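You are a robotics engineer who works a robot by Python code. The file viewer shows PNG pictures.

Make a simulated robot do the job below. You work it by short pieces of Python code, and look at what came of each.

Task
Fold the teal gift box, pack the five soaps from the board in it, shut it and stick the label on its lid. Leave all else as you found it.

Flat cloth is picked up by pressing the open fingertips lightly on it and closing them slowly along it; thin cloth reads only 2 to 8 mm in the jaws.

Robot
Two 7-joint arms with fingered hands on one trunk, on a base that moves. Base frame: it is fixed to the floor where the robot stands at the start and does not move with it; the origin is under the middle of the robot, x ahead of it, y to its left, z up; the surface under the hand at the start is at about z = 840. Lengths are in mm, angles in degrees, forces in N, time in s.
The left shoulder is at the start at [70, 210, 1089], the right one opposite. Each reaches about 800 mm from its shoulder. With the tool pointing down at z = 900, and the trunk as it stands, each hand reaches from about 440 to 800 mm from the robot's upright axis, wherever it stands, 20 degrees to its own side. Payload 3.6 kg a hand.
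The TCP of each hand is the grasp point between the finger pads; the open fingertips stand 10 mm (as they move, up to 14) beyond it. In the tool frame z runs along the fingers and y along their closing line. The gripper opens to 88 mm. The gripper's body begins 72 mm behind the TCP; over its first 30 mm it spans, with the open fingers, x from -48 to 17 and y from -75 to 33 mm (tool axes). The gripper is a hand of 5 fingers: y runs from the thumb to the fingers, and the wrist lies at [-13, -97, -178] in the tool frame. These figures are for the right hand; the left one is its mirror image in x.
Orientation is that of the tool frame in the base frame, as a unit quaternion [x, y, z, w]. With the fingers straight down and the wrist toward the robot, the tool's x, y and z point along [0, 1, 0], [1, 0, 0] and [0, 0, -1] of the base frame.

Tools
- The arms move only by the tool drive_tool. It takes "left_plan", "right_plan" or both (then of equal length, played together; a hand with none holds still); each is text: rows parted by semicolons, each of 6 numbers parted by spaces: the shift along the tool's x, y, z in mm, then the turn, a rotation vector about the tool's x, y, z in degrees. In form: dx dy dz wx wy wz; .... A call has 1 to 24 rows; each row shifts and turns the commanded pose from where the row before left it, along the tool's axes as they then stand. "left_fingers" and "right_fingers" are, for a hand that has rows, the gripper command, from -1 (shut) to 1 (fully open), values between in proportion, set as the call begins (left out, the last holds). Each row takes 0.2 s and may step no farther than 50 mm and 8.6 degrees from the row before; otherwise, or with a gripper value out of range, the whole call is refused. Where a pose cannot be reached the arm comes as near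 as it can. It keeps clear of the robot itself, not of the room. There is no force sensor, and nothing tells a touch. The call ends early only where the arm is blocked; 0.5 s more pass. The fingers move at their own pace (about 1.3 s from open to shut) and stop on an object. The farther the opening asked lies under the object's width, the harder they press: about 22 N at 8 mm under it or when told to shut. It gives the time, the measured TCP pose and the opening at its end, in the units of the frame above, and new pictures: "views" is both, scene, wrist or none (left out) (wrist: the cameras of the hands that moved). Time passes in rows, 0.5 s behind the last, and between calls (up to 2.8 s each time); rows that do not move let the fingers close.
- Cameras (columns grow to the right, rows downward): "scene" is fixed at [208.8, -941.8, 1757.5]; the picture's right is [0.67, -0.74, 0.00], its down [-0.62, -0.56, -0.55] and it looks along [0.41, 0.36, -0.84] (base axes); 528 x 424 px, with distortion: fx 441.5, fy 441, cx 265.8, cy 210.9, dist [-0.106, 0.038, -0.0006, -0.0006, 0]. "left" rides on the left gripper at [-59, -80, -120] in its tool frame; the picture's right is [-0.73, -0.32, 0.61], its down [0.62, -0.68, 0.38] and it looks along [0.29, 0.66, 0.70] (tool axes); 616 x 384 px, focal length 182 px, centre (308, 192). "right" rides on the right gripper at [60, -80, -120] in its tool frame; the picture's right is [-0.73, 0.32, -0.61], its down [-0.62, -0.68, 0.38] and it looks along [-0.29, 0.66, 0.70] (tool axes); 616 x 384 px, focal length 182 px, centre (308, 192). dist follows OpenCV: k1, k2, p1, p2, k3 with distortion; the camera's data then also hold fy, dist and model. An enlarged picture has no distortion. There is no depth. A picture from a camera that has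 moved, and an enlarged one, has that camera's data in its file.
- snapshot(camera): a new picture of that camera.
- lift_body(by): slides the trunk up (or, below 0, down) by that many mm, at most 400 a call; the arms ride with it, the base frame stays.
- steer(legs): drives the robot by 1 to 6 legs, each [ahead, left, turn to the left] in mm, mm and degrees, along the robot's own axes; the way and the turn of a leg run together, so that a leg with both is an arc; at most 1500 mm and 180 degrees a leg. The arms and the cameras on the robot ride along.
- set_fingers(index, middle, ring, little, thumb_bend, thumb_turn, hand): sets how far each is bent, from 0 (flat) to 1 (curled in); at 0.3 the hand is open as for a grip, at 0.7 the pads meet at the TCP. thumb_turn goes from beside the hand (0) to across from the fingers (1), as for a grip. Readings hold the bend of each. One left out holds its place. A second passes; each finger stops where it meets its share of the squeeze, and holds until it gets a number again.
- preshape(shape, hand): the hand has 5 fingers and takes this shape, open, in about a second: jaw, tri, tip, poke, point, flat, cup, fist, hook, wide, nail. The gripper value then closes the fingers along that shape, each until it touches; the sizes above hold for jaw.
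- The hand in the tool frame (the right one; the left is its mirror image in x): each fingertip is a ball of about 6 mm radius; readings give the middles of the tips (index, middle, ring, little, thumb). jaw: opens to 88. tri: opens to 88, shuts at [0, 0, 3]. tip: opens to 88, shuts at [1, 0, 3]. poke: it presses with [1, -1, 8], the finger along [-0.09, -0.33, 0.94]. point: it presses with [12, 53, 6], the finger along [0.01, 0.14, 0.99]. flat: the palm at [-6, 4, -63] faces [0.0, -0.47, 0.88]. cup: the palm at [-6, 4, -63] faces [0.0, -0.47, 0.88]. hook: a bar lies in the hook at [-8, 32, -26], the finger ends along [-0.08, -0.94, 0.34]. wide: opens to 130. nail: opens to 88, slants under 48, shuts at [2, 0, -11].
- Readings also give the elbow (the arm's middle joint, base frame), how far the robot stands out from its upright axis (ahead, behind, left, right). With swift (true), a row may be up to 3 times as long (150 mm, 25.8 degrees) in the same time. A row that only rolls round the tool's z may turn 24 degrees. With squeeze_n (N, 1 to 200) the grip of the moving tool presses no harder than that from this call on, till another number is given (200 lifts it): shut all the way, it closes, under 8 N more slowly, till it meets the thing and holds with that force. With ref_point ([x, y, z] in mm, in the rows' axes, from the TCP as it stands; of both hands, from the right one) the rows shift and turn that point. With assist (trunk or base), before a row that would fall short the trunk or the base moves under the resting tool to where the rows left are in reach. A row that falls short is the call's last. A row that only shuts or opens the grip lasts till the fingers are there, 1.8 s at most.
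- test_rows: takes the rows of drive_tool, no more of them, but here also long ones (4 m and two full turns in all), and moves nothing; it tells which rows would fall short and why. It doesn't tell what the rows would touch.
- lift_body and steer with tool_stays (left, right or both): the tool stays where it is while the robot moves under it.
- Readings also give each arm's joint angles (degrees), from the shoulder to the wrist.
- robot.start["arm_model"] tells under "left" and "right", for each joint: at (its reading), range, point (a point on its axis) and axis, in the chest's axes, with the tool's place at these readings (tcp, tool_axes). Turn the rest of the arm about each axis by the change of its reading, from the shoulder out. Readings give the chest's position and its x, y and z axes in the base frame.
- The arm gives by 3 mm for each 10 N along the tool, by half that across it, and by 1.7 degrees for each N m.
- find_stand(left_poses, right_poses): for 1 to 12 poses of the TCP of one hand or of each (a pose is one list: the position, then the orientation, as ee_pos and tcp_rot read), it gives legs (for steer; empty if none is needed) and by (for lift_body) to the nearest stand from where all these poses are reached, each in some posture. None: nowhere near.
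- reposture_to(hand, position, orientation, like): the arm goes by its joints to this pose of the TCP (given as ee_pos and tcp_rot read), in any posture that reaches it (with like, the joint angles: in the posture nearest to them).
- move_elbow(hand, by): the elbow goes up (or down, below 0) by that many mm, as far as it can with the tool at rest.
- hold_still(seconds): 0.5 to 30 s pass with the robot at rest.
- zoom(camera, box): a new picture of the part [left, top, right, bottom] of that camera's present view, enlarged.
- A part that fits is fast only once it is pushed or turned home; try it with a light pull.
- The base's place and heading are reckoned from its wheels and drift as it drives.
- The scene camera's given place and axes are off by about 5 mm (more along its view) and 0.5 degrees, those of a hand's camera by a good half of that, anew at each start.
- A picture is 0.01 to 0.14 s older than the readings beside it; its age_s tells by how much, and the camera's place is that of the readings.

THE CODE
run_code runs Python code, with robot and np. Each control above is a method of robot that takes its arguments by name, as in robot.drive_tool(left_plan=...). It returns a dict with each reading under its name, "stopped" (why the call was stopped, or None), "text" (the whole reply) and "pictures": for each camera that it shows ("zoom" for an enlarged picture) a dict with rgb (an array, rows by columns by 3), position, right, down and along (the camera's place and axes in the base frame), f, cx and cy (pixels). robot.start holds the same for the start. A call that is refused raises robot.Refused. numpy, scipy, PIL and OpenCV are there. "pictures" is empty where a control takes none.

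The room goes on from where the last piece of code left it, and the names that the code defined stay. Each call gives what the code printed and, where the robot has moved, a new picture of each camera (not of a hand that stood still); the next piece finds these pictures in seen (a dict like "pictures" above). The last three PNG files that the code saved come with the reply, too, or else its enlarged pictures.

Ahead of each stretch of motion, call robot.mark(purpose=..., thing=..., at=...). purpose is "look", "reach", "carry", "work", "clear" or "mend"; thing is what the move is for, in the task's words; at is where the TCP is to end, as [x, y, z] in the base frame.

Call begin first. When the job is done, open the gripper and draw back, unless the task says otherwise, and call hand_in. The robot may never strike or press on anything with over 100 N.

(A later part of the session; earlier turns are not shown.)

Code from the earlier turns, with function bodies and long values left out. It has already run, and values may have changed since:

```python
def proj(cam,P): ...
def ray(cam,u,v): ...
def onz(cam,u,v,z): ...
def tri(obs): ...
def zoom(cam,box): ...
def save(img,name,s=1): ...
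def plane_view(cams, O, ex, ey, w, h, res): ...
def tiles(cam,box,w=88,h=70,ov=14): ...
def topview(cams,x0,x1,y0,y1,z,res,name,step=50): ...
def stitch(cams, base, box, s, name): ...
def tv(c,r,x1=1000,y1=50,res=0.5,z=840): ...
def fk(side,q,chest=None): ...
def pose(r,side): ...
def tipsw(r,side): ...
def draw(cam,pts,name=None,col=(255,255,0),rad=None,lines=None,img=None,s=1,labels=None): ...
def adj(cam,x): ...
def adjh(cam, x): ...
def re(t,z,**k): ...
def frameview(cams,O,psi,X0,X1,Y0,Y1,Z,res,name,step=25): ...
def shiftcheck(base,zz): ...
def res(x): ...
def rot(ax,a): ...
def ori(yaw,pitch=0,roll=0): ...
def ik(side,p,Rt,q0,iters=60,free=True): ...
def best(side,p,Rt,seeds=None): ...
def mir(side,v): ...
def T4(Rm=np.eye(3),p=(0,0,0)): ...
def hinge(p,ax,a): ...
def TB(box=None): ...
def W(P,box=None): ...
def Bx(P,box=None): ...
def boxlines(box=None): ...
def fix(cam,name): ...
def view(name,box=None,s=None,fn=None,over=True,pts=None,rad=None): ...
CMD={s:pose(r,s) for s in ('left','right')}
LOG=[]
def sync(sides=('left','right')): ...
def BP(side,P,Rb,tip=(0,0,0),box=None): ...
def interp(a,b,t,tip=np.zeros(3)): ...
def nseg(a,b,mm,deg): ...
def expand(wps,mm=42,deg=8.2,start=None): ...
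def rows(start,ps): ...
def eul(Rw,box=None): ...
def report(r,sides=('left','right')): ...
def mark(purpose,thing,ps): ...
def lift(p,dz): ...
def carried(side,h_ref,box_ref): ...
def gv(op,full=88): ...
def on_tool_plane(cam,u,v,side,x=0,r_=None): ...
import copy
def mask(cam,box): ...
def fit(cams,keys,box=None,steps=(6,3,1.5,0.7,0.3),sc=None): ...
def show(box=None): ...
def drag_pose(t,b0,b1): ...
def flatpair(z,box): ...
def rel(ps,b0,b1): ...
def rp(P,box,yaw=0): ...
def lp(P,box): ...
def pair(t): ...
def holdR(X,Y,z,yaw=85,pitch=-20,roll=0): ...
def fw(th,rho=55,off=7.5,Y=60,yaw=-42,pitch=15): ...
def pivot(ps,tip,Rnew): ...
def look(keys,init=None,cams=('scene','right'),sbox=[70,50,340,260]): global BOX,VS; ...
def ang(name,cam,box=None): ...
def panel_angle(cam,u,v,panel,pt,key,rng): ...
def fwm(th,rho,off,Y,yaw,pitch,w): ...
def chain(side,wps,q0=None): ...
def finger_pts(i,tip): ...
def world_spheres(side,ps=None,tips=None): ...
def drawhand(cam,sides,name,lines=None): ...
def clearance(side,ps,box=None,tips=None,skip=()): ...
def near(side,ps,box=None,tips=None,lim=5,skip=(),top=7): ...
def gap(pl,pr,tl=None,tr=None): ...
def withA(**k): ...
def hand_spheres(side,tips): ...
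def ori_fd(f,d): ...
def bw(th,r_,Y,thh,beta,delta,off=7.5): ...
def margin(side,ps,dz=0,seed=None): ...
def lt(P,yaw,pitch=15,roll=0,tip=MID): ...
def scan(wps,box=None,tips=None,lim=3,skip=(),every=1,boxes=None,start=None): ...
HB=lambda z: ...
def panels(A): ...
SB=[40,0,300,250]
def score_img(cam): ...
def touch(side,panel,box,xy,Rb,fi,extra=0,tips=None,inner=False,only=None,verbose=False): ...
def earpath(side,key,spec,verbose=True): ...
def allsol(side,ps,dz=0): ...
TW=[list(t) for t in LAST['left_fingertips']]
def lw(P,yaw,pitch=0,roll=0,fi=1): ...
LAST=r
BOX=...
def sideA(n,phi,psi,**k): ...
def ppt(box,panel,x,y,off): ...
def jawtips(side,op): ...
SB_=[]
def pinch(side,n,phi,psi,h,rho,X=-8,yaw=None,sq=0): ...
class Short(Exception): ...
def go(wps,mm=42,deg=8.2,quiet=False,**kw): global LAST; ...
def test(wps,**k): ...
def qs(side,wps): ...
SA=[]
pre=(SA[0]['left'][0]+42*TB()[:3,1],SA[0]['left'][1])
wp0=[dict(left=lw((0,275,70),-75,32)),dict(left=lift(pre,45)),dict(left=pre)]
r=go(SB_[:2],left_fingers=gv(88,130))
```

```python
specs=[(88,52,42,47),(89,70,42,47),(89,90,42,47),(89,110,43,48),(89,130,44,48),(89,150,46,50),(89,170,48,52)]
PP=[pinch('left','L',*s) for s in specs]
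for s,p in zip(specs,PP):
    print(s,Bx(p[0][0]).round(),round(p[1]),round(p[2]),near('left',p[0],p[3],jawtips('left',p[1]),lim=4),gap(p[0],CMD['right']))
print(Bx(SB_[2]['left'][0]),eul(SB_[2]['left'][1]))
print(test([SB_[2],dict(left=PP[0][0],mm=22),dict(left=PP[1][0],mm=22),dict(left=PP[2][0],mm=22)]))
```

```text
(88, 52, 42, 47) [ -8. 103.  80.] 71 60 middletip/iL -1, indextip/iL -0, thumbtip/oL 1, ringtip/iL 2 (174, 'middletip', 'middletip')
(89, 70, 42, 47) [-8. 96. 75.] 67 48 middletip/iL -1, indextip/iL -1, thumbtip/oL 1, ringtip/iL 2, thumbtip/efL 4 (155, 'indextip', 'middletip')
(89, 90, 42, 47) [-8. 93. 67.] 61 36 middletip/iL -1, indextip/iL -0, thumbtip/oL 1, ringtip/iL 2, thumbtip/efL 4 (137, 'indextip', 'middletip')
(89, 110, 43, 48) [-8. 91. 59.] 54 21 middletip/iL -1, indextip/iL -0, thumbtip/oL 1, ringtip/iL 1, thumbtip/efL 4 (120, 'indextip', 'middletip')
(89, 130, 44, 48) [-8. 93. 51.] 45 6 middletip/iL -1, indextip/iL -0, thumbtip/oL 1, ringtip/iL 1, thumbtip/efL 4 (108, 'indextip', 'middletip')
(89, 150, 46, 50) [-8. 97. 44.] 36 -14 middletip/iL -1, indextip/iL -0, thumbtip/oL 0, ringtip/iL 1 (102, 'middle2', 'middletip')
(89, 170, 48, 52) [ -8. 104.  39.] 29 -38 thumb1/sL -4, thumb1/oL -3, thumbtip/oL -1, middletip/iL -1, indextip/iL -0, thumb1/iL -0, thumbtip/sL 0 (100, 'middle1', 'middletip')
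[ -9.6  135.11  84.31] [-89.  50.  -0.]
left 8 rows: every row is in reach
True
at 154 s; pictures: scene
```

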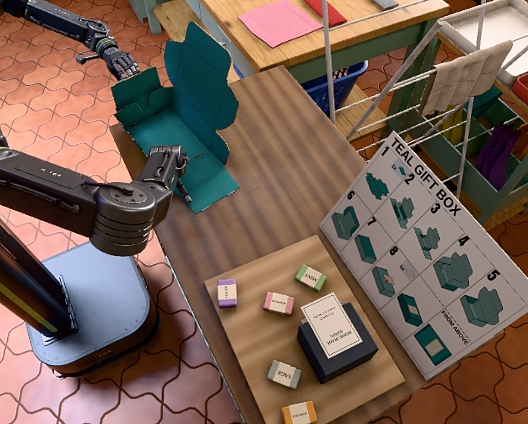

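```python
mark('work','left side wall of the teal gift box',PP[2][0])
r=go([SB_[2]],left_fingers=gv(88,130),quiet=True)
r=go([dict(left=PP[0][0],mm=22),dict(left=PP[1][0],mm=15)],left_fingers=gv(70,130))
look(['x','y','psi','oL','sL','iL','f','b'],dict(oL=88,sL=35,iL=35),sbox=SB)
v=view('left',s=1.5,fn='c.png',over=False)
```

```text
left t 156.2 tcpB [-6.2 98.7 75.1] ypr [-88.7  48.2   0. ] err [1.8 2.5 0.6] 0.3deg open 70.1 
  q [39.9, 57.2, -75.1, 94.6, -8.0, 42.6, 57.5] elbowB [-184.  477.  258.] bend [0.37, 0.38, 0.38, 0.41, 0.39, 0.99] 
  tips [[-4.8, 41.2, 2.8], [8.9, 42.4, 3.7], [23.0, 40.0, -0.2], [35.7, 39.0, -12.3], [0.5, -43.1, 1.0]] 
  tipsB [[-10.4, 69.1, 104.0], [3.4, 67.9, 104.3], [17.4, 72.7, 105.1], [29.8, 82.7, 112.4], [-6.3, 126.7, 42.3]]
a 128.8 b -130.4 rel.psi 9.7 {'f': 78.7, 'efL': 86, 'efR': -11, 'b': 70.9, 'lid': -3, 'wL': 13, 'wR': 1, 'ebL': 85.8, 'ebR': -1, 'oL': 88.3, 'sL': 32.3, 'iL': 32.3}
at 156 s; pictures: scene, left, a.png, b.png, c.png
```

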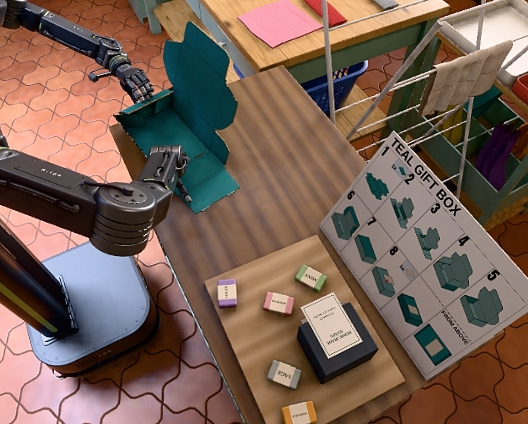

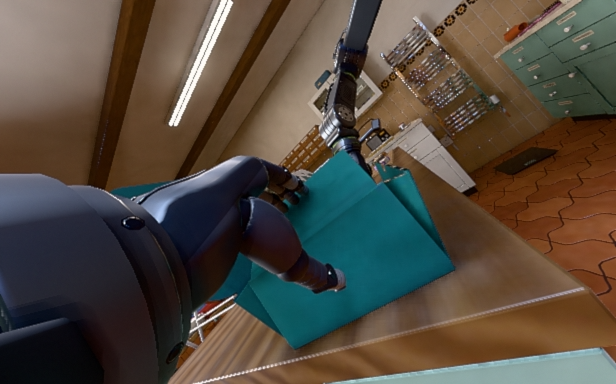

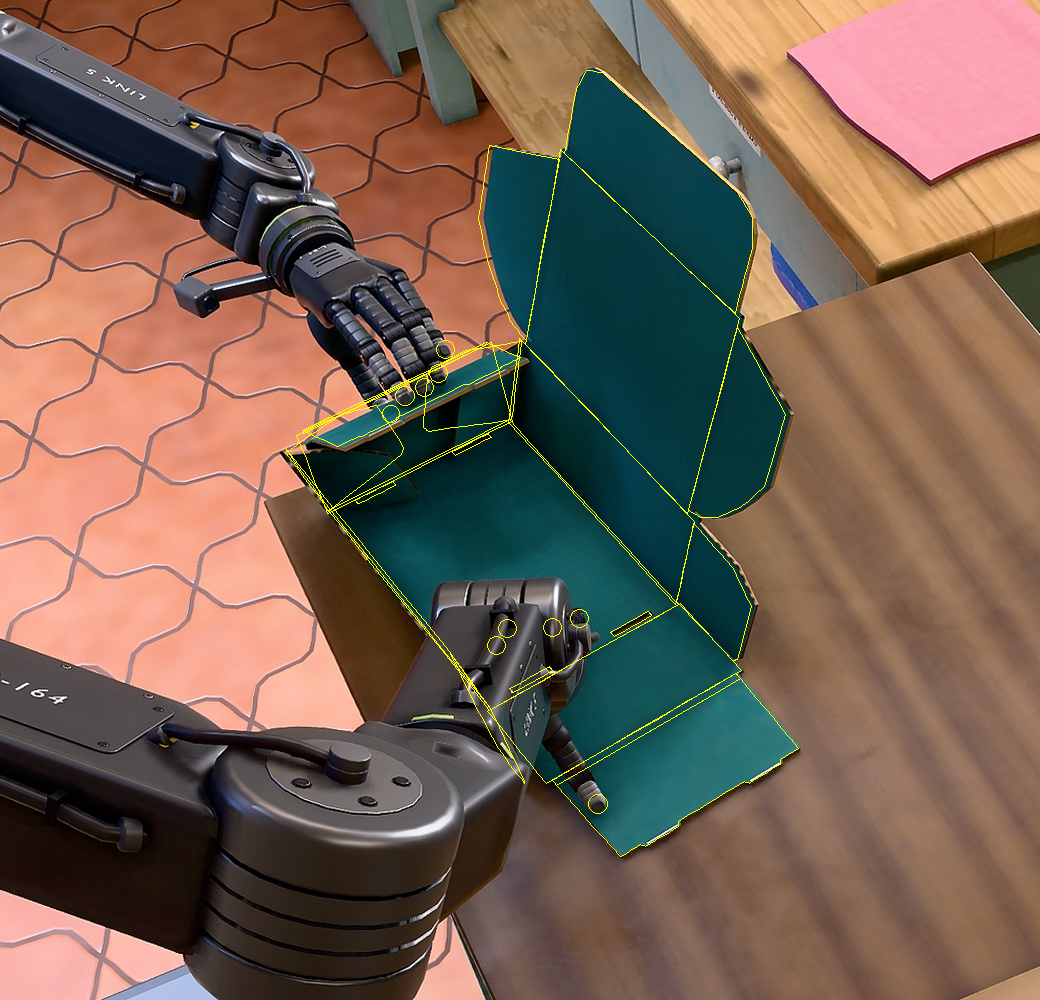

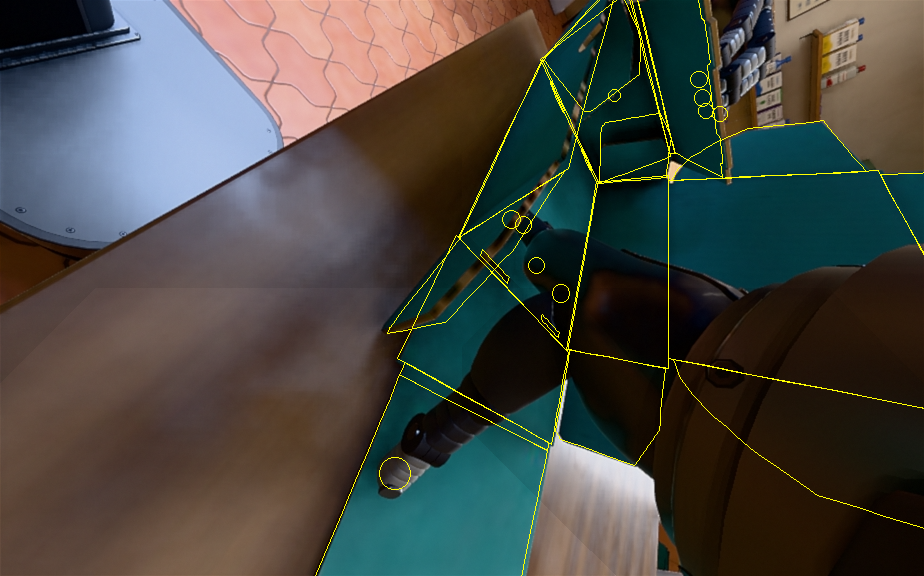

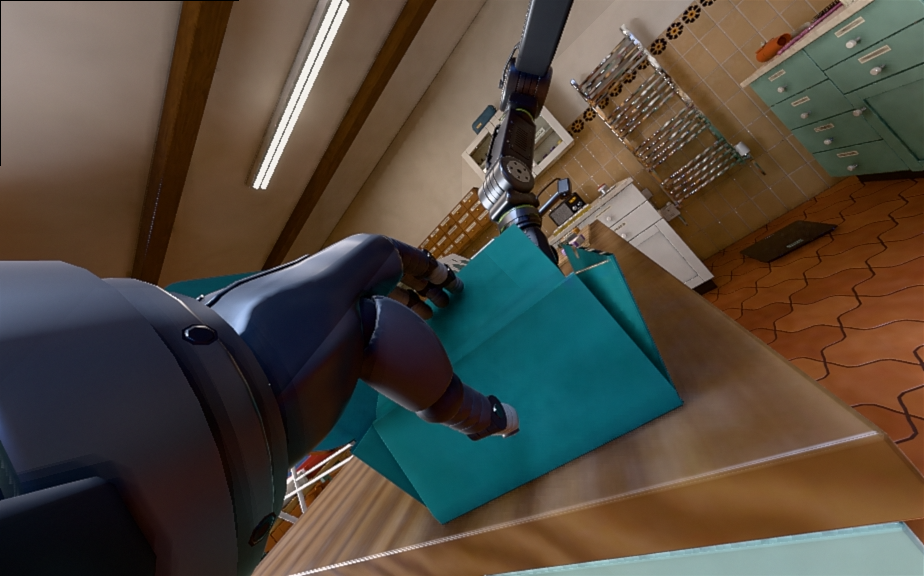

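```python
v=view('scene',[100,70,190,140],s=6,fn='a.png',over=False)
v2=view('right',[340,0,520,140],s=5,fn='b.png',over=False)
v3=view('left',[200,120,480,360],s=4,fn='c.png',over=False)
```

```text
at 156 s; pictures: a.png, b.png, c.png
```

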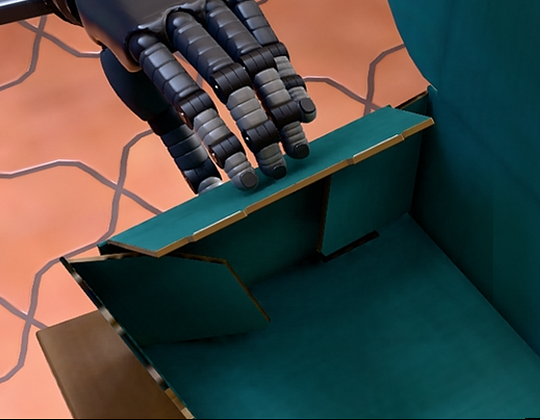

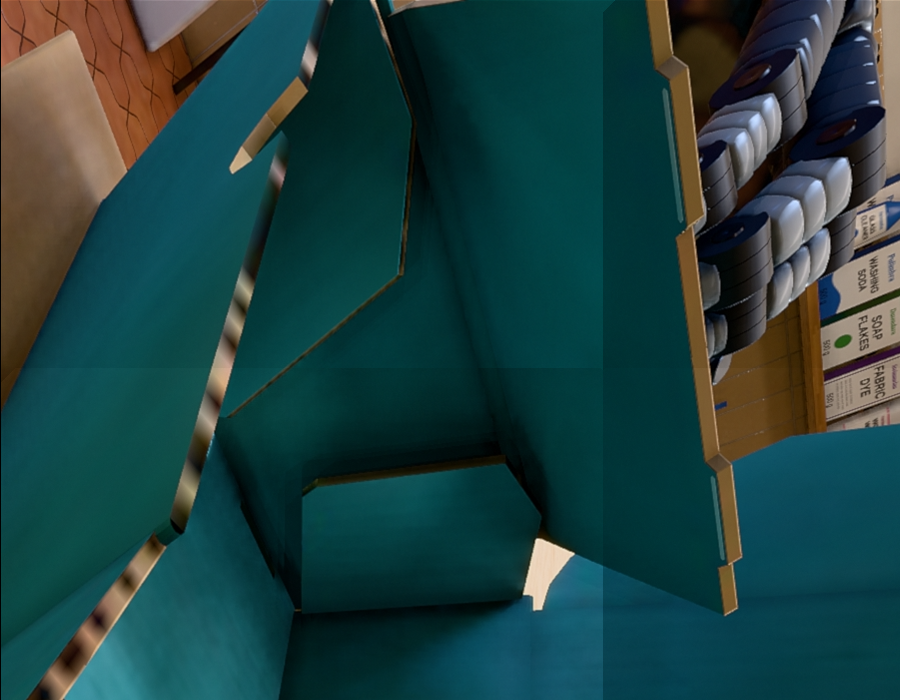

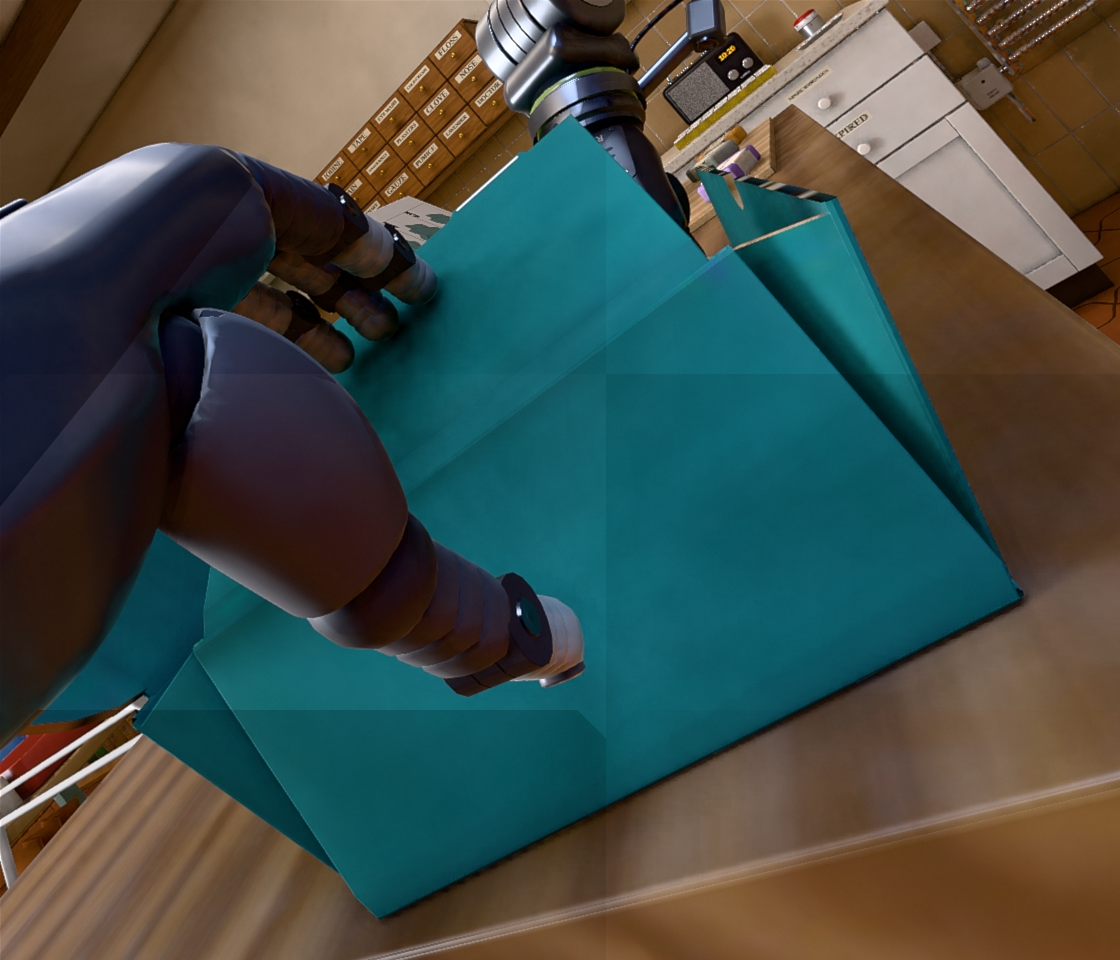

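```python
print(panel_angle(v3,735,250,'oL',(-75,184),'oL',(60,140)),panel_angle(v3,195,645,'oL',(75,184),'oL',(60,140)))
print(panel_angle(v,100,245,'oL',(-75,184),'oL',(60,140)))
def t2(*obs):
    P=tri([(c,u,w) for c,u,w in obs]) if False else None
    A=np.zeros((3,3));b=np.zeros(3)
    for c,u,w in obs:
        d=ray(c,u,w);d=d[1] if isinstance(d,tuple) else d;d=np.ravel(d)/np.linalg.norm(d);M=np.eye(3)-np.outer(d,d);A+=M;b+=M@c['position']
    P=np.linalg.solve(A,b);return P,[float(np.linalg.norm(proj(c,P)[0]-[u,w]).round(1)) for c,u,w in obs]
for nm,obs in dict(tipF=[(v,158,254),(v3,572,118)],tipB=[(v,433,121),(v2,733,610)],topB=[(v3,195,645),(v2,538,537)],topF=[(v,103,245),(v3,735,250)],earF=[(v,228,262),(v2,402,272)],earB=[(v,330,177),(v2,505,457)]).items():
    P,e=t2(*obs);print(nm,Bx(P).round(1),e)
```

```text
(np.float64(118.5), np.float64(11.129290269447305)) (np.float64(91.5), np.float64(7.737919773321057))
(np.float64(96.5), np.float64(4.5596052104406))
tipF [-64.7  41.6 110.9] [1.7, 2.4]
tipB [ 68.6  40.1 112.3] [2.2, 4.5]
topB [ 76.  107.4  72.6] [4.0, 4.0]
topF [-71.5 105.   70.3] [0.9, 3.1]
earF [-31.9  66.5  66.2] [3.1, 7.0]
earB [29.1 77.7 74.1] [2.1, 4.2]
at 156 s; pictures: none, as the robot has not moved
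```

```python
BOX['A'].update(oL=95.5,sL=27,iL=27,efL=125,ebL=116,f=77)
specs=[(89,75,40,36),(88,92,38,30),(88,112,40,32),(88,132,42,36),(89,150,44,42),(89,165,44,46)]
B0=copy.deepcopy(BOX);BOX['A'].update(efL=90,ebL=90)
PP=[pinch('left','L',*s) for s in specs]
for s,p in zip(specs,PP):
    print(s,Bx(p[0][0]).round(),round(p[1]),round(p[2]),'tips',Bx(p[0][0]+np.array(jawtips('left',p[1]))@p[0][1].T)[[1,4]].round().tolist(),near('left',p[0],p[3],jawtips('left',p[1]),lim=4),gap(p[0],CMD['right']))
print(test([dict(left=p[0],mm=22) for p in PP]))
```

```text
(89, 75, 40, 36) [ -8. 100.  70.] 58 51 tips [[1.0, 76.0, 95.0], [-8.0, 122.0, 42.0]] middletip/iL -1, indextip/iL -0, thumbtip/oL 1, ringtip/iL 2, thumbtip/efL 4 (157, 'indextip', 'middletip')
(88, 92, 38, 30) [ -8. 102.  64.] 51 48 tips [[1.0, 79.0, 85.0], [-8.0, 122.0, 40.0]] middletip/iL -1, indextip/iL -0, thumbtip/oL 1, ringtip/iL 1 (153, 'indextip', 'middletip')
(88, 112, 40, 32) [ -8. 100.  59.] 44 35 tips [[1.0, 76.0, 73.0], [-8.0, 122.0, 42.0]] middletip/iL -1, indextip/iL -0, thumbtip/oL 1, ringtip/iL 1 (140, 'indextip', 'middletip')
(88, 132, 42, 36) [ -8. 100.  53.] 36 18 tips [[1.0, 76.0, 58.0], [-8.0, 122.0, 44.0]] middletip/iL -1, indextip/iL -0, thumbtip/oL 1, ringtip/iL 1 (127, 'indextip', 'middletip')
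(89, 150, 44, 42) [ -8. 100.  46.] 31 -4 tips [[1.0, 79.0, 42.0], [-8.0, 121.0, 46.0]] middletip/iL -1, indextip/iL -0, thumbtip/oL 0, ringtip/iL 1, thumbtip/efL 4 (113, 'middle2', 'middletip')
(89, 165, 44, 46) [ -8. 103.  41.] 25 -21 tips [[1.0, 87.0, 31.0], [-8.0, 121.0, 46.0]] middletip/iL -1, indextip/iL -0, thumbtip/oL 0, ringtip/iL 1, thumb1/oL 2, thumb1/sL 3, thumbtip/efL 4 (108, 'middle2', 'middletip')
left 13 rows: every row is in reach
True
at 156 s; pictures: scene
```

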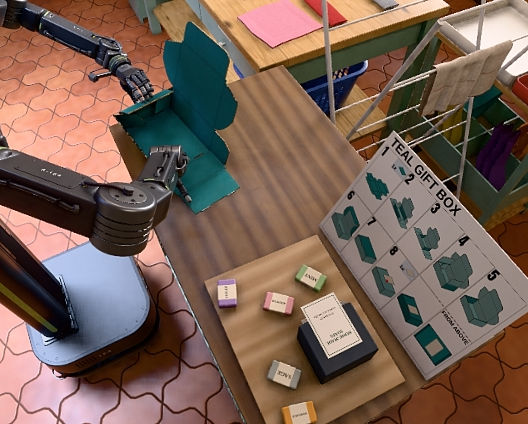

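```python
mark('work','left inner wall of the teal gift box',PP[1][0])
p=PP[1][0];p=(p[0]+TB()[:3,:3]@np.array([0,0.5,-1]),p[1])
r=go([dict(left=p,n=3)],left_fingers=gv(52,130))
v=view('scene',[100,70,190,140],s=6,fn='a.png',over=False)
v2=view('right',[340,0,520,140],s=5,fn='b.png',over=False)
v3=view('left',[200,120,480,360],s=4,fn='c.png',over=False)
```

```text
left t 157.7 tcpB [ -6.9 102.7  65.6] ypr [-88.9  48.2   0. ] err [ 1.2 -0.   2.7] 0.6deg open 57.6 
  q [38.9, 57.0, -74.9, 93.0, -7.8, 44.1, 56.4] elbowB [-180.  475.  253.] bend [0.42, 0.4, 0.46, 0.45, 0.46, 0.99] 
  tips [[-4.9, 35.1, 3.1], [8.3, 39.1, 2.8], [23.3, 32.7, 0.3], [36.1, 35.1, -10.0], [0.1, -33.9, 2.7]] 
  tipsB [[-11.3, 77.0, 89.7], [2.0, 74.8, 92.9], [16.9, 81.2, 89.8], [29.5, 87.5, 98.5], [-7.1, 123.3, 38.5]]
at 158 s; pictures: scene, left, a.png, b.png, c.png
```

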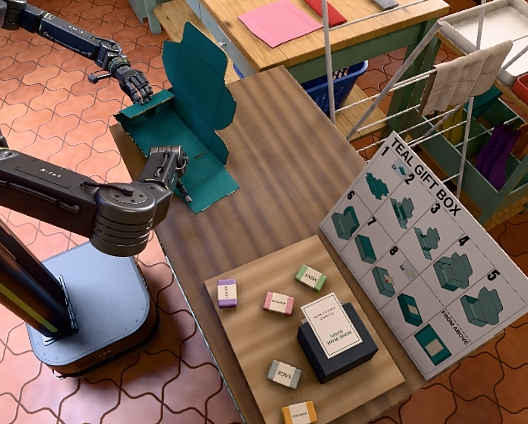

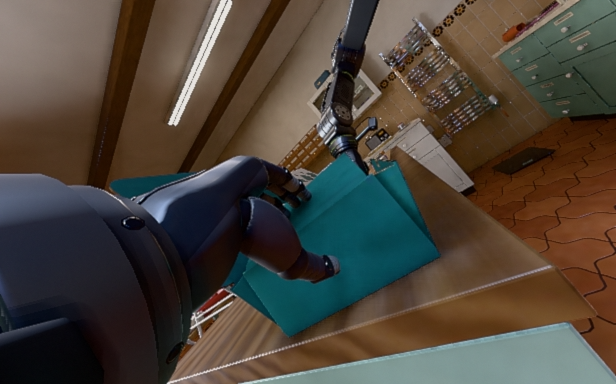

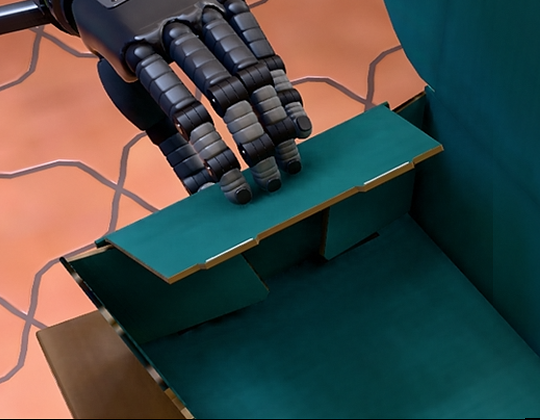

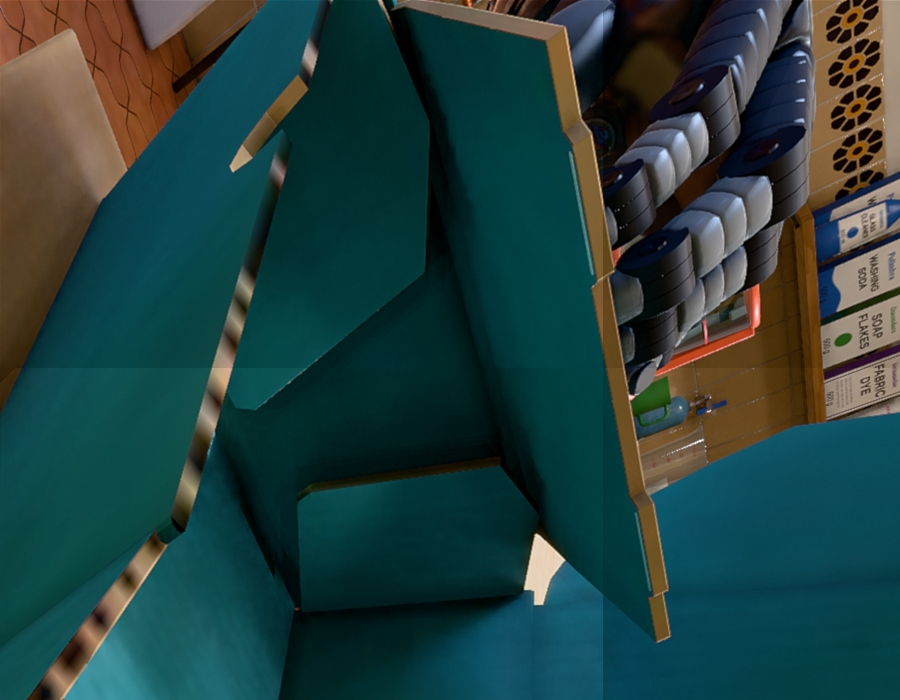

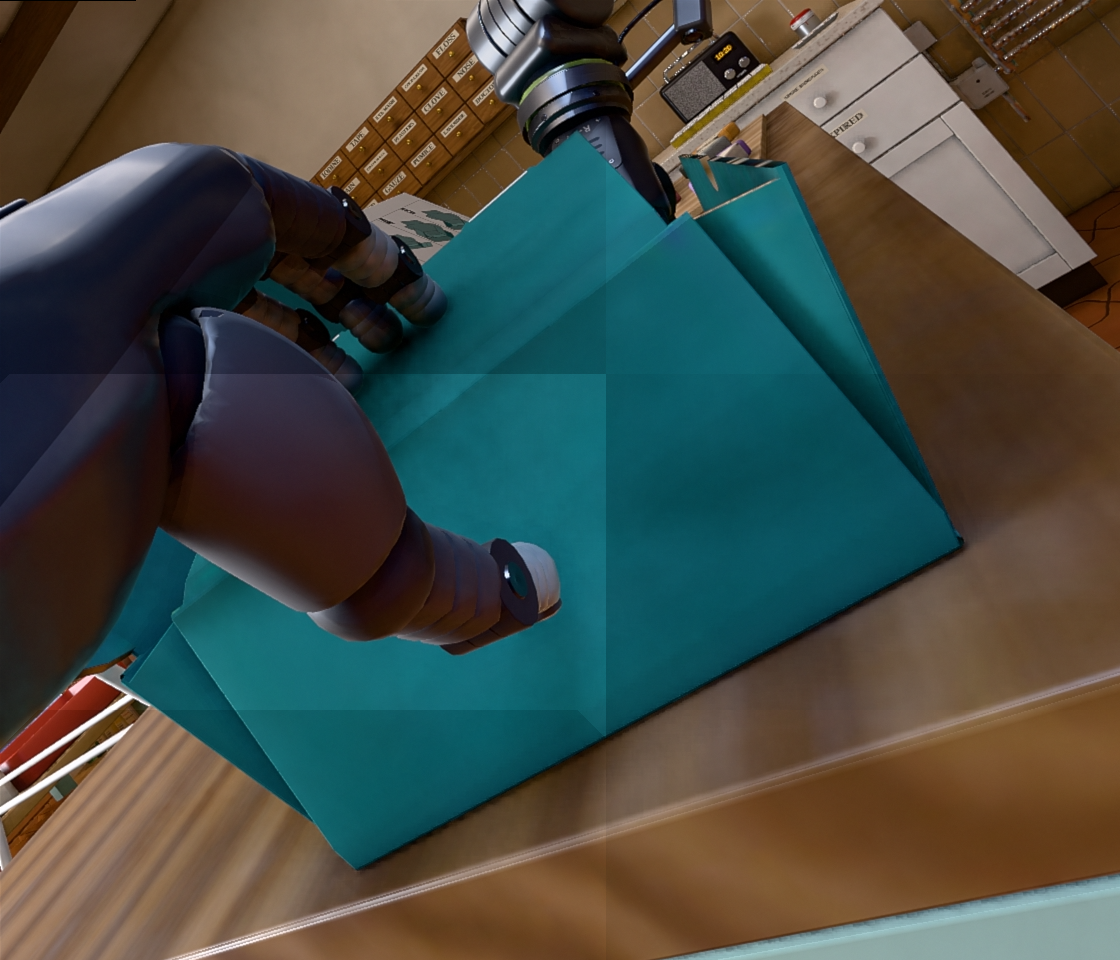

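```python
for nm,obs in dict(tipF=[(v,171,280),(v3,580,133),(v2,555,35)],tipB=[(v,443,148),(v2,665,638)],topB=[(v3,175,622),(v2,536,535)],topF=[(v,100,244),(v3,688,217)],earFbot=[(v,270,295),(v2,250,407)],earBbot=[(v,323,255),(v2,300,497)],fwTop=[(v,62,259),(v3,785,167)],bwTop=[(v,427,93),(v3,125,683),(v2,530,597)]).items():
    P,e=t2(*obs);print(nm,Bx(P).round(1),e)
```

```text
tipF [-65.7  37.7  99. ] [2.3, 2.8, 12.8]
tipB [68.7 35.9 99.8] [2.3, 4.5]
topB [ 76.9 109.5  71.5] [5.6, 5.6]
topF [-71.8 105.7  71. ] [0.7, 1.2]
earFbot [-13.5  81.1  22.9] [2.5, 4.8]
earBbot [19.6 86.  24.7] [0.6, 0.7]
fwTop [-88.8 110.6  68.3] [0.9, 2.0]
bwTop [ 99.2 109.7  66. ] [4.9, 6.2, 6.1]
at 158 s; pictures: none, as the robot has not moved
```

```python
BOX['A'].update(oL=95,sL=32,iL=32,efL=115,ebL=111,f=77,b=69)
TWR=jawtips('right',130);print(TWR,TW)
SS=[(69,-3,0,-14),(69,-3,0,-2),(77,2,1,0),(86,9,3,0),(88,14,4,0)]
RP=[]
for (bb,ll,tt,ex),pit in zip(SS,(10,10,12,15,15)):
    b=withA(b=bb,lid=ll,t=tt)
    p=touch('right','t',b,(328,10),ori(15,pit),0,ex,tips=TWR,verbose=True);RP.append(p)
    print(Bx(p[0]).round(),near('right',p,b,TWR,lim=8),'| L now',near('left',CMD['left'],b,lim=12,skip=('iL','oL','sL','efL','ebL')))
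b=withA(b=86,lid=9,t=3)
for s,p in zip(specs,PP):
    print(s,near('left',p[0],b,jawtips('left',p[1]),lim=14,skip=('iL','oL','sL','efL','ebL')),gap(p[0],RP[3],jawtips('left',p[1]),TWR))
up=lift(CMD['right'],75)
mid=BP('right',(10,-110,250),ori(50,0))
over=lift(RP[0],55)
w=[dict(right=up),dict(right=mid),dict(right=over),dict(right=RP[0])]
scan(w,tips=dict(right=TWR),lim=8)
print(test(w+[dict(right=p) for p in RP[1:]]))
```

```text
[[5.0, 71.0, -11.5], [-9.0, 71.0, -11.0], [-23.0, 71.0, -14.0], [-36.0, 65.0, -29.5], [0.0, -71.0, -12.5]] [[-5.3, 70.5, -13.3], [9.7, 70.7, -12.2], [23.8, 70.2, -14.0], [37.9, 66.4, -31.3], [0.3, -71.2, -13.2]]
   contact little2 [342. -42.] shift 37
[163. -12. 187.] index1/t -8, little1/t -8, palm/t -7, ring1/t -7, middle1/t -6 | L now 
   contact little2 [342. -42.] shift 37
[152. -12. 192.] ring1/t -7, middle1/t -7, little1/t -6, index1/t -5, little2/t 2, index2/t 4, palm/t 5 | L now 
   contact little2 [349. -42.] shift 33
[101. -12. 218.] index1/t -8, ring1/t -8, little1/t -7, middle1/t -7, little2/t -0, index2/t 1, palm/t 6 | L now 
   contact index2 [352.   5.] shift 27
[ 33. -12. 230.] index1/t -5, little1/t -1, index2/t -0, little2/t 1, ring1/t 2, middle1/t 3 | L now 
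   contact index2 [356.   5.] shift 22
[  2. -12. 230.] index1/t -1, index2/t -0, little1/t 2, little2/t 2, ring1/t 6, middle1/t 7 | L now 
(89, 75, 40, 36)  (144, 'middle2', 'thumbtip')
(88, 92, 38, 30)  (149, 'middle1', 'thumbtip')
(88, 112, 40, 32)  (146, 'middle1', 'thumbtip')
(88, 132, 42, 36)  (151, 'middle1', 'thumbtip')
(89, 150, 44, 42) wrist/wL 13, flange/wL 13 (131, 'wrist', 'index1')
(89, 165, 44, 46) wrist/t 6, wrist/wL 12, wrist/lid 13 (75, 'wrist', 'index1')
 row 10 right: ringtip/t 6
 row 11 right: indextip/t 7
 row 13 right: index1/t 1, little1/t 6, middle1/t 7
 row 14 right: index1/t -8, little1/t -8, palm/t -7
right 20 rows: every row is in reach
True
at 158 s; pictures: scene
```

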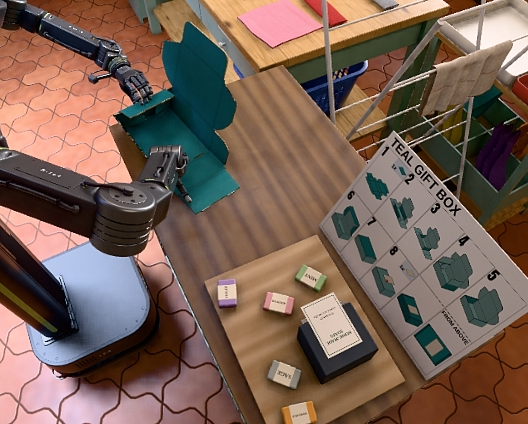

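```python
T5=jawtips('right',50)
SS=[(69,-3,0,-10,-18),(69,-3,0,-2,-18),(77,2,1,0,-8),(86,9,3,0,4),(88,14,4,0,8)]
RP=[]
for (bb,ll,tt,ex,pit) in SS:
    b=withA(b=bb,lid=ll,t=tt)
    p=touch('right','t',b,(332,5),ori(8,pit),0,ex,tips=T5,verbose=True);RP.append(p)
    print(Bx(p[0]).round(),near('right',p,b,T5,lim=8),margin('right',p) if False else '')
b=withA(b=86,lid=9,t=3)
for s,p in zip(specs,PP):
    print(s,near('left',p[0],b,jawtips('left',p[1]),lim=14,skip=('iL','oL','sL','efL','ebL')),gap(p[0],RP[3],jawtips('left',p[1]),T5))
up=lift(CMD['right'],75)
mid=BP('right',(40,-100,250),ori(45,-12))
over=(RP[0][0]-RP[0][1][:,2]*40,RP[0][1])
w=[dict(right=up),dict(right=mid),dict(right=lift(over,5)),dict(right=RP[0])]
scan(w,tips=dict(right=T5),lim=10)
print(test(w+[dict(right=p) for p in RP[1:]]))
print(qs('right',w+[dict(right=p) for p in RP[1:]]))
```

```text
contact indextip [332.   5.] shift -0
[164.  -4. 243.]  
   contact indextip [332.   5.] shift -0
[157.  -4. 247.] indextip/t 2, littletip/t 3, middletip/t 4, ringtip/t 5 
   contact indextip [332.   5.] shift -0
[103.  -4. 260.] indextip/t 0, middletip/t 2, littletip/t 3, ringtip/t 4 
   contact indextip [332.   5.] shift -0
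[ 38.  -4. 260.] indextip/t 0, middletip/t 2, ringtip/t 4, littletip/t 5 
   contact indextip [332.   5.] shift -0
[ 11.  -4. 255.] indextip/t -0, middletip/t 2, ringtip/t 4, littletip/t 6 
(89, 75, 40, 36)  (148, 'middle1', 'thumbtip')
(88, 92, 38, 30)  (154, 'middle1', 'thumbtip')
(88, 112, 40, 32)  (155, 'middle1', 'thumbtip')
(88, 132, 42, 36)  (160, 'palm', 'indextip')
(89, 150, 44, 42) wrist/wL 13, flange/wL 13 (130, 'wrist', 'indextip')
(89, 165, 44, 46) wrist/t 6, wrist/wL 12, wrist/lid 13 (72, 'wrist', 'thumb1')
 row 11 right: middletip/t 4, indextip/t 6, ringtip/t 6
 row 13 right: indextip/t 7, middletip/t 9
right 20 rows: every row is in reach
True
right q min [  83.   -4. -116.   39.   56.  -75.  -29.] max [ 119.   53. -101.  123.  101.  -36.   97.] maxerr 0.2
None
at 158 s; pictures: scene
```

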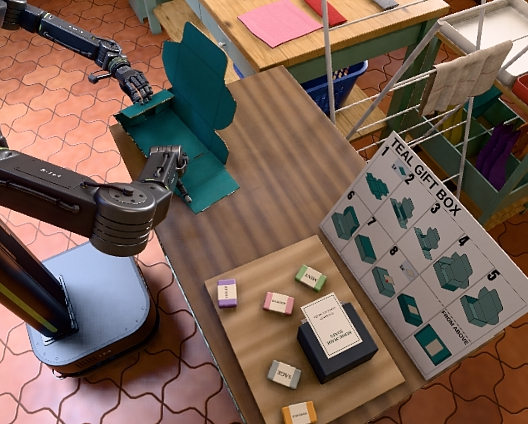

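```python
mid=BP('right',(20,-110,215),ori(55,-12))
mid2=BP('right',(120,-35,298),ori(20,-16))
over=(RP[0][0]-RP[0][1][:,2]*38,RP[0][1])
w=[dict(right=mid),dict(right=mid2),dict(right=over),dict(right=RP[0],mm=22)]
scan([dict(right=up)]+w,tips=dict(right=T5),lim=10)
if test([dict(right=up)]+w):
    mark('reach','lid of the teal gift box (to draw the back wall upright)',RP[0])
    r=go([dict(right=up,mm=40)],quiet=True)
    LAST=robot.preshape(shape='jaw',hand='right')
    r=go(w,right_fingers=gv(50))
    mark('work','back wall of the teal gift box',RP[3])
    r=go([dict(right=RP[2],mm=22),dict(right=interp(RP[2],RP[3],0.8,np.zeros(3)),mm=20)])
    report(r,['left'])
    look(['x','y','psi','b','lid','t','f'],dict(b=84,lid=8,t=2),cams=('scene',),sbox=SB)
    v3=view('left',[200,120,480,360],s=4,fn='c.png',over=False)
    v2=view('right',s=1.5,fn='b.png',over=False)
```

```text
row 15 right: indextip/t 8, middletip/t 10
right 16 rows: every row is in reach
right t 163.8 tcpB [167.4  -5.1 240.8] ypr [  7.9 -18.5  -0.2] err [ 3.5 -1.2 -2.7] 0.5deg open 50.9 
  q [101.8, 0.9, -105.6, 51.6, 98.5, -69.7, 33.3] elbowB [-114. -184.  457.] bend [0.47, 0.47, 0.47, 0.48, 0.47, 1.0] 
  tips [[5.7, 31.7, 4.5], [-9.2, 31.1, 4.2], [-23.4, 32.6, 0.6], [-35.2, 32.6, -9.4], [0.5, -31.9, 3.2]] 
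  tipsB [[195.0, 4.4, 226.5], [196.6, -10.4, 227.0], [201.1, -24.1, 230.0], [205.8, -35.3, 239.5], [136.4, -8.9, 247.9]]
right t 165.7 tcpB [ 53.1  -3.8 257.1] ypr [ 7.7  1.8 -0.1] err [ 2.4  0.4 -2.9] 0.4deg open 49.8 
  q [116.3, 21.0, -112.6, 110.1, 68.7, -58.8, 81.7] elbowB [-163. -288.  520.] bend [0.48, 0.47, 0.47, 0.48, 0.47, 0.99] 
  tips [[5.3, 31.7, 3.8], [-9.2, 31.1, 4.2], [-23.4, 32.6, 0.6], [-35.2, 32.6, -9.4], [0.5, -31.9, 3.2]] 
  tipsB [[83.9, 5.7, 254.3], [85.2, -8.8, 253.9], [88.5, -22.6, 257.6], [89.8, -34.3, 267.6], [21.5, -7.6, 252.9]]
left t 165.7 tcpB [ -6.9 105.1  64.7] ypr [-89.   48.1  -0. ] err [1.1 2.3 1.8] 0.4deg open 49.9 
  q [40.1, 57.6, -76.7, 93.5, -6.3, 43.7, 55.0] elbowB [-180.  479.  256.] bend [0.47, 0.5, 0.46, 0.46, 0.47, 0.99] 
  tips [[-4.6, 32.0, 2.5], [9.0, 28.3, 3.4], [23.3, 32.7, 0.3], [34.6, 34.6, -9.7], [-0.2, -32.5, 2.5]] 
  tipsB [[-11.1, 81.8, 86.8], [2.5, 83.8, 83.5], [16.8, 83.4, 88.8], [28.0, 89.8, 96.9], [-7.5, 124.9, 38.8]]
a 129.6 b -133.5 rel.psi 8.7 {'f': 79.2, 'efL': 115, 'efR': -11, 'b': 84, 'lid': 8, 'wL': 13, 'wR': 1, 'ebL': 111, 'ebR': -1, 'oL': 95, 'sL': 32, 'iL': 32, 't': 0.8}
at 167 s; pictures: scene, right, left, a.png, c.png, b.png
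```

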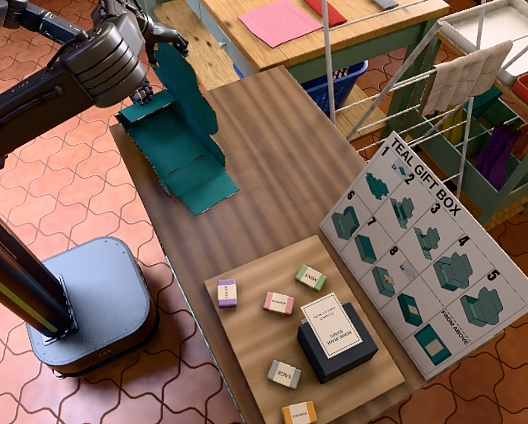

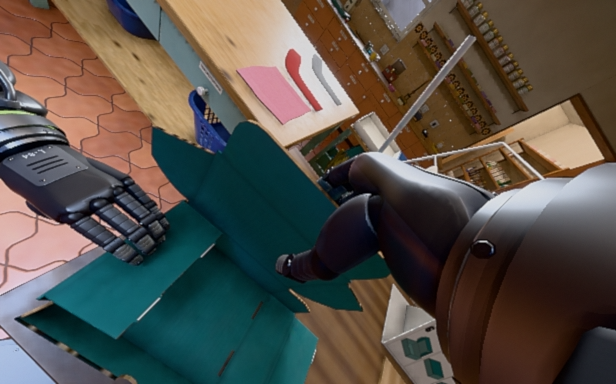

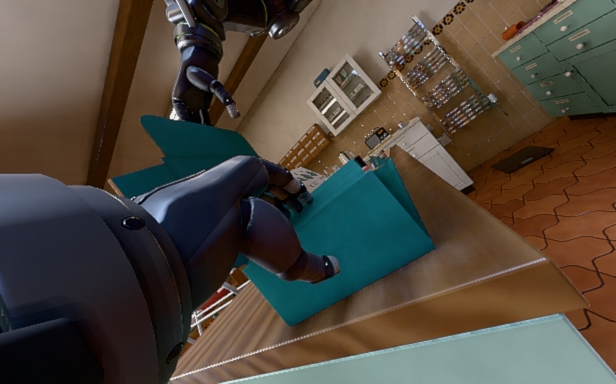

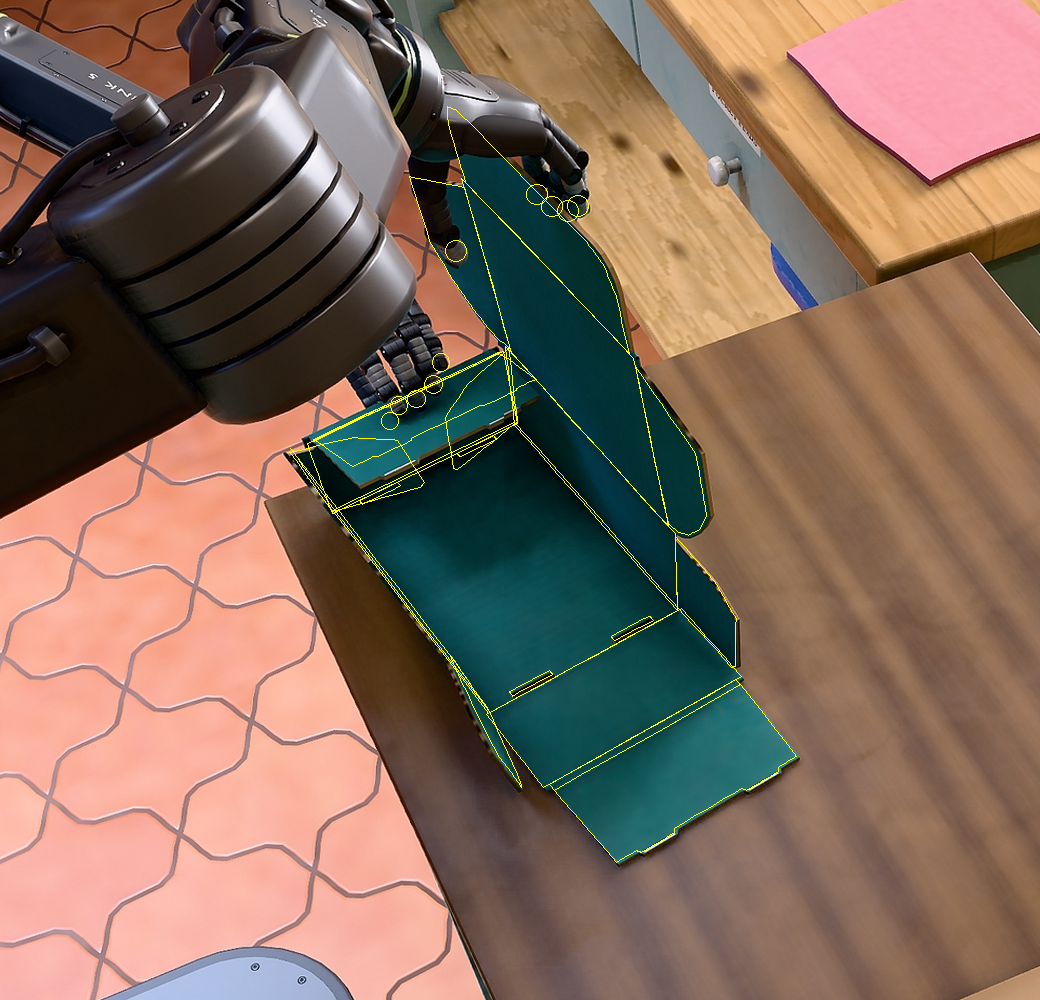

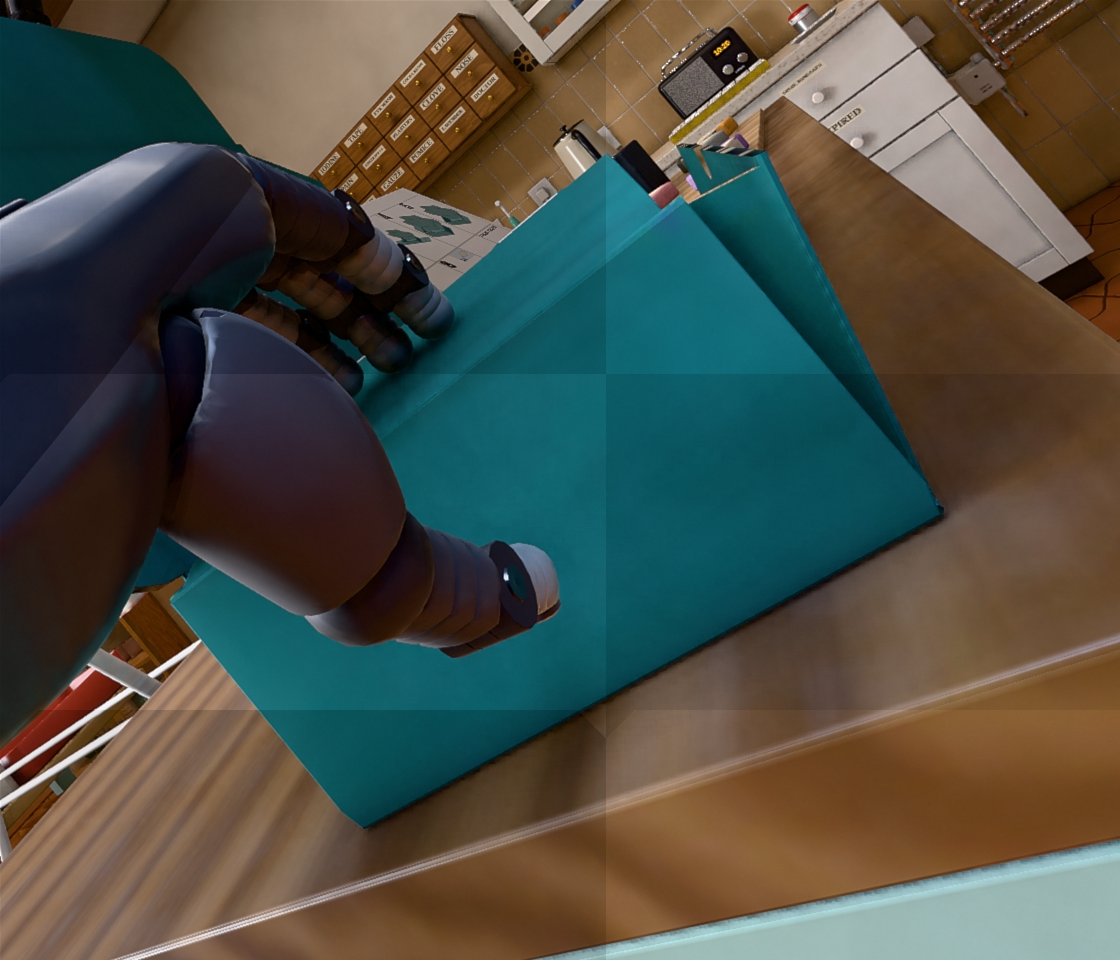

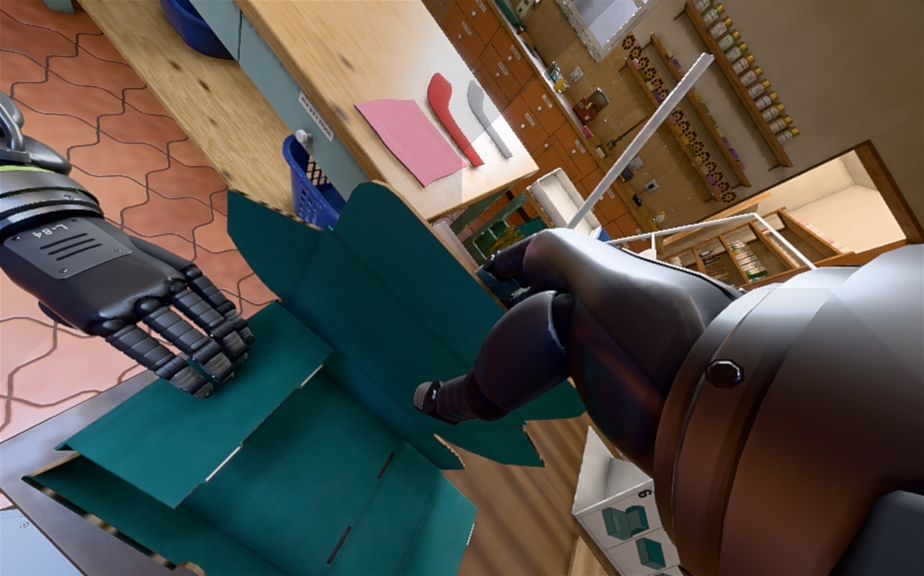

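```python
v=VS[0]
v2z=view('right',[0,170,260,384],s=4,fn='b.png',over=False)
for nm,obs in dict(tipF=[(v,360,488),(v3,606,155),(v2,176,507)],tipB=[(v,540,396),(v2,333,351)],topB=[(v3,171,602),(v2,277,299)],topF=[(v,304,440),(v3,682,202),(v2,55,449)],fwTop=[(v,286,454),(v3,763,153),(v2,23,478)],botF=[(v3,940,515)]).items():
    if len(obs)>1:P,e=t2(*obs);print(nm,Bx(P).round(1),e)
print(Bx(onz(v3,940,515,841)),Bx(onz(v3,365,828,841)))
```

```text
tipF [-66.1  36.5  85.5] [4.5, 8.5, 1.9]
tipB [69.2 38.9 84.8] [1.2, 0.8]
topB [ 76.2 113.7  72. ] [1.6, 0.3]
topF [-73.7 111.9  71.3] [2.0, 9.3, 2.9]
fwTop [-88.9 109.   69.2] [1.6, 7.7, 2.3]
[-71.17 113.31   1.2 ] [ 74.15 114.28   1.2 ]
at 167 s; pictures: b.png
```

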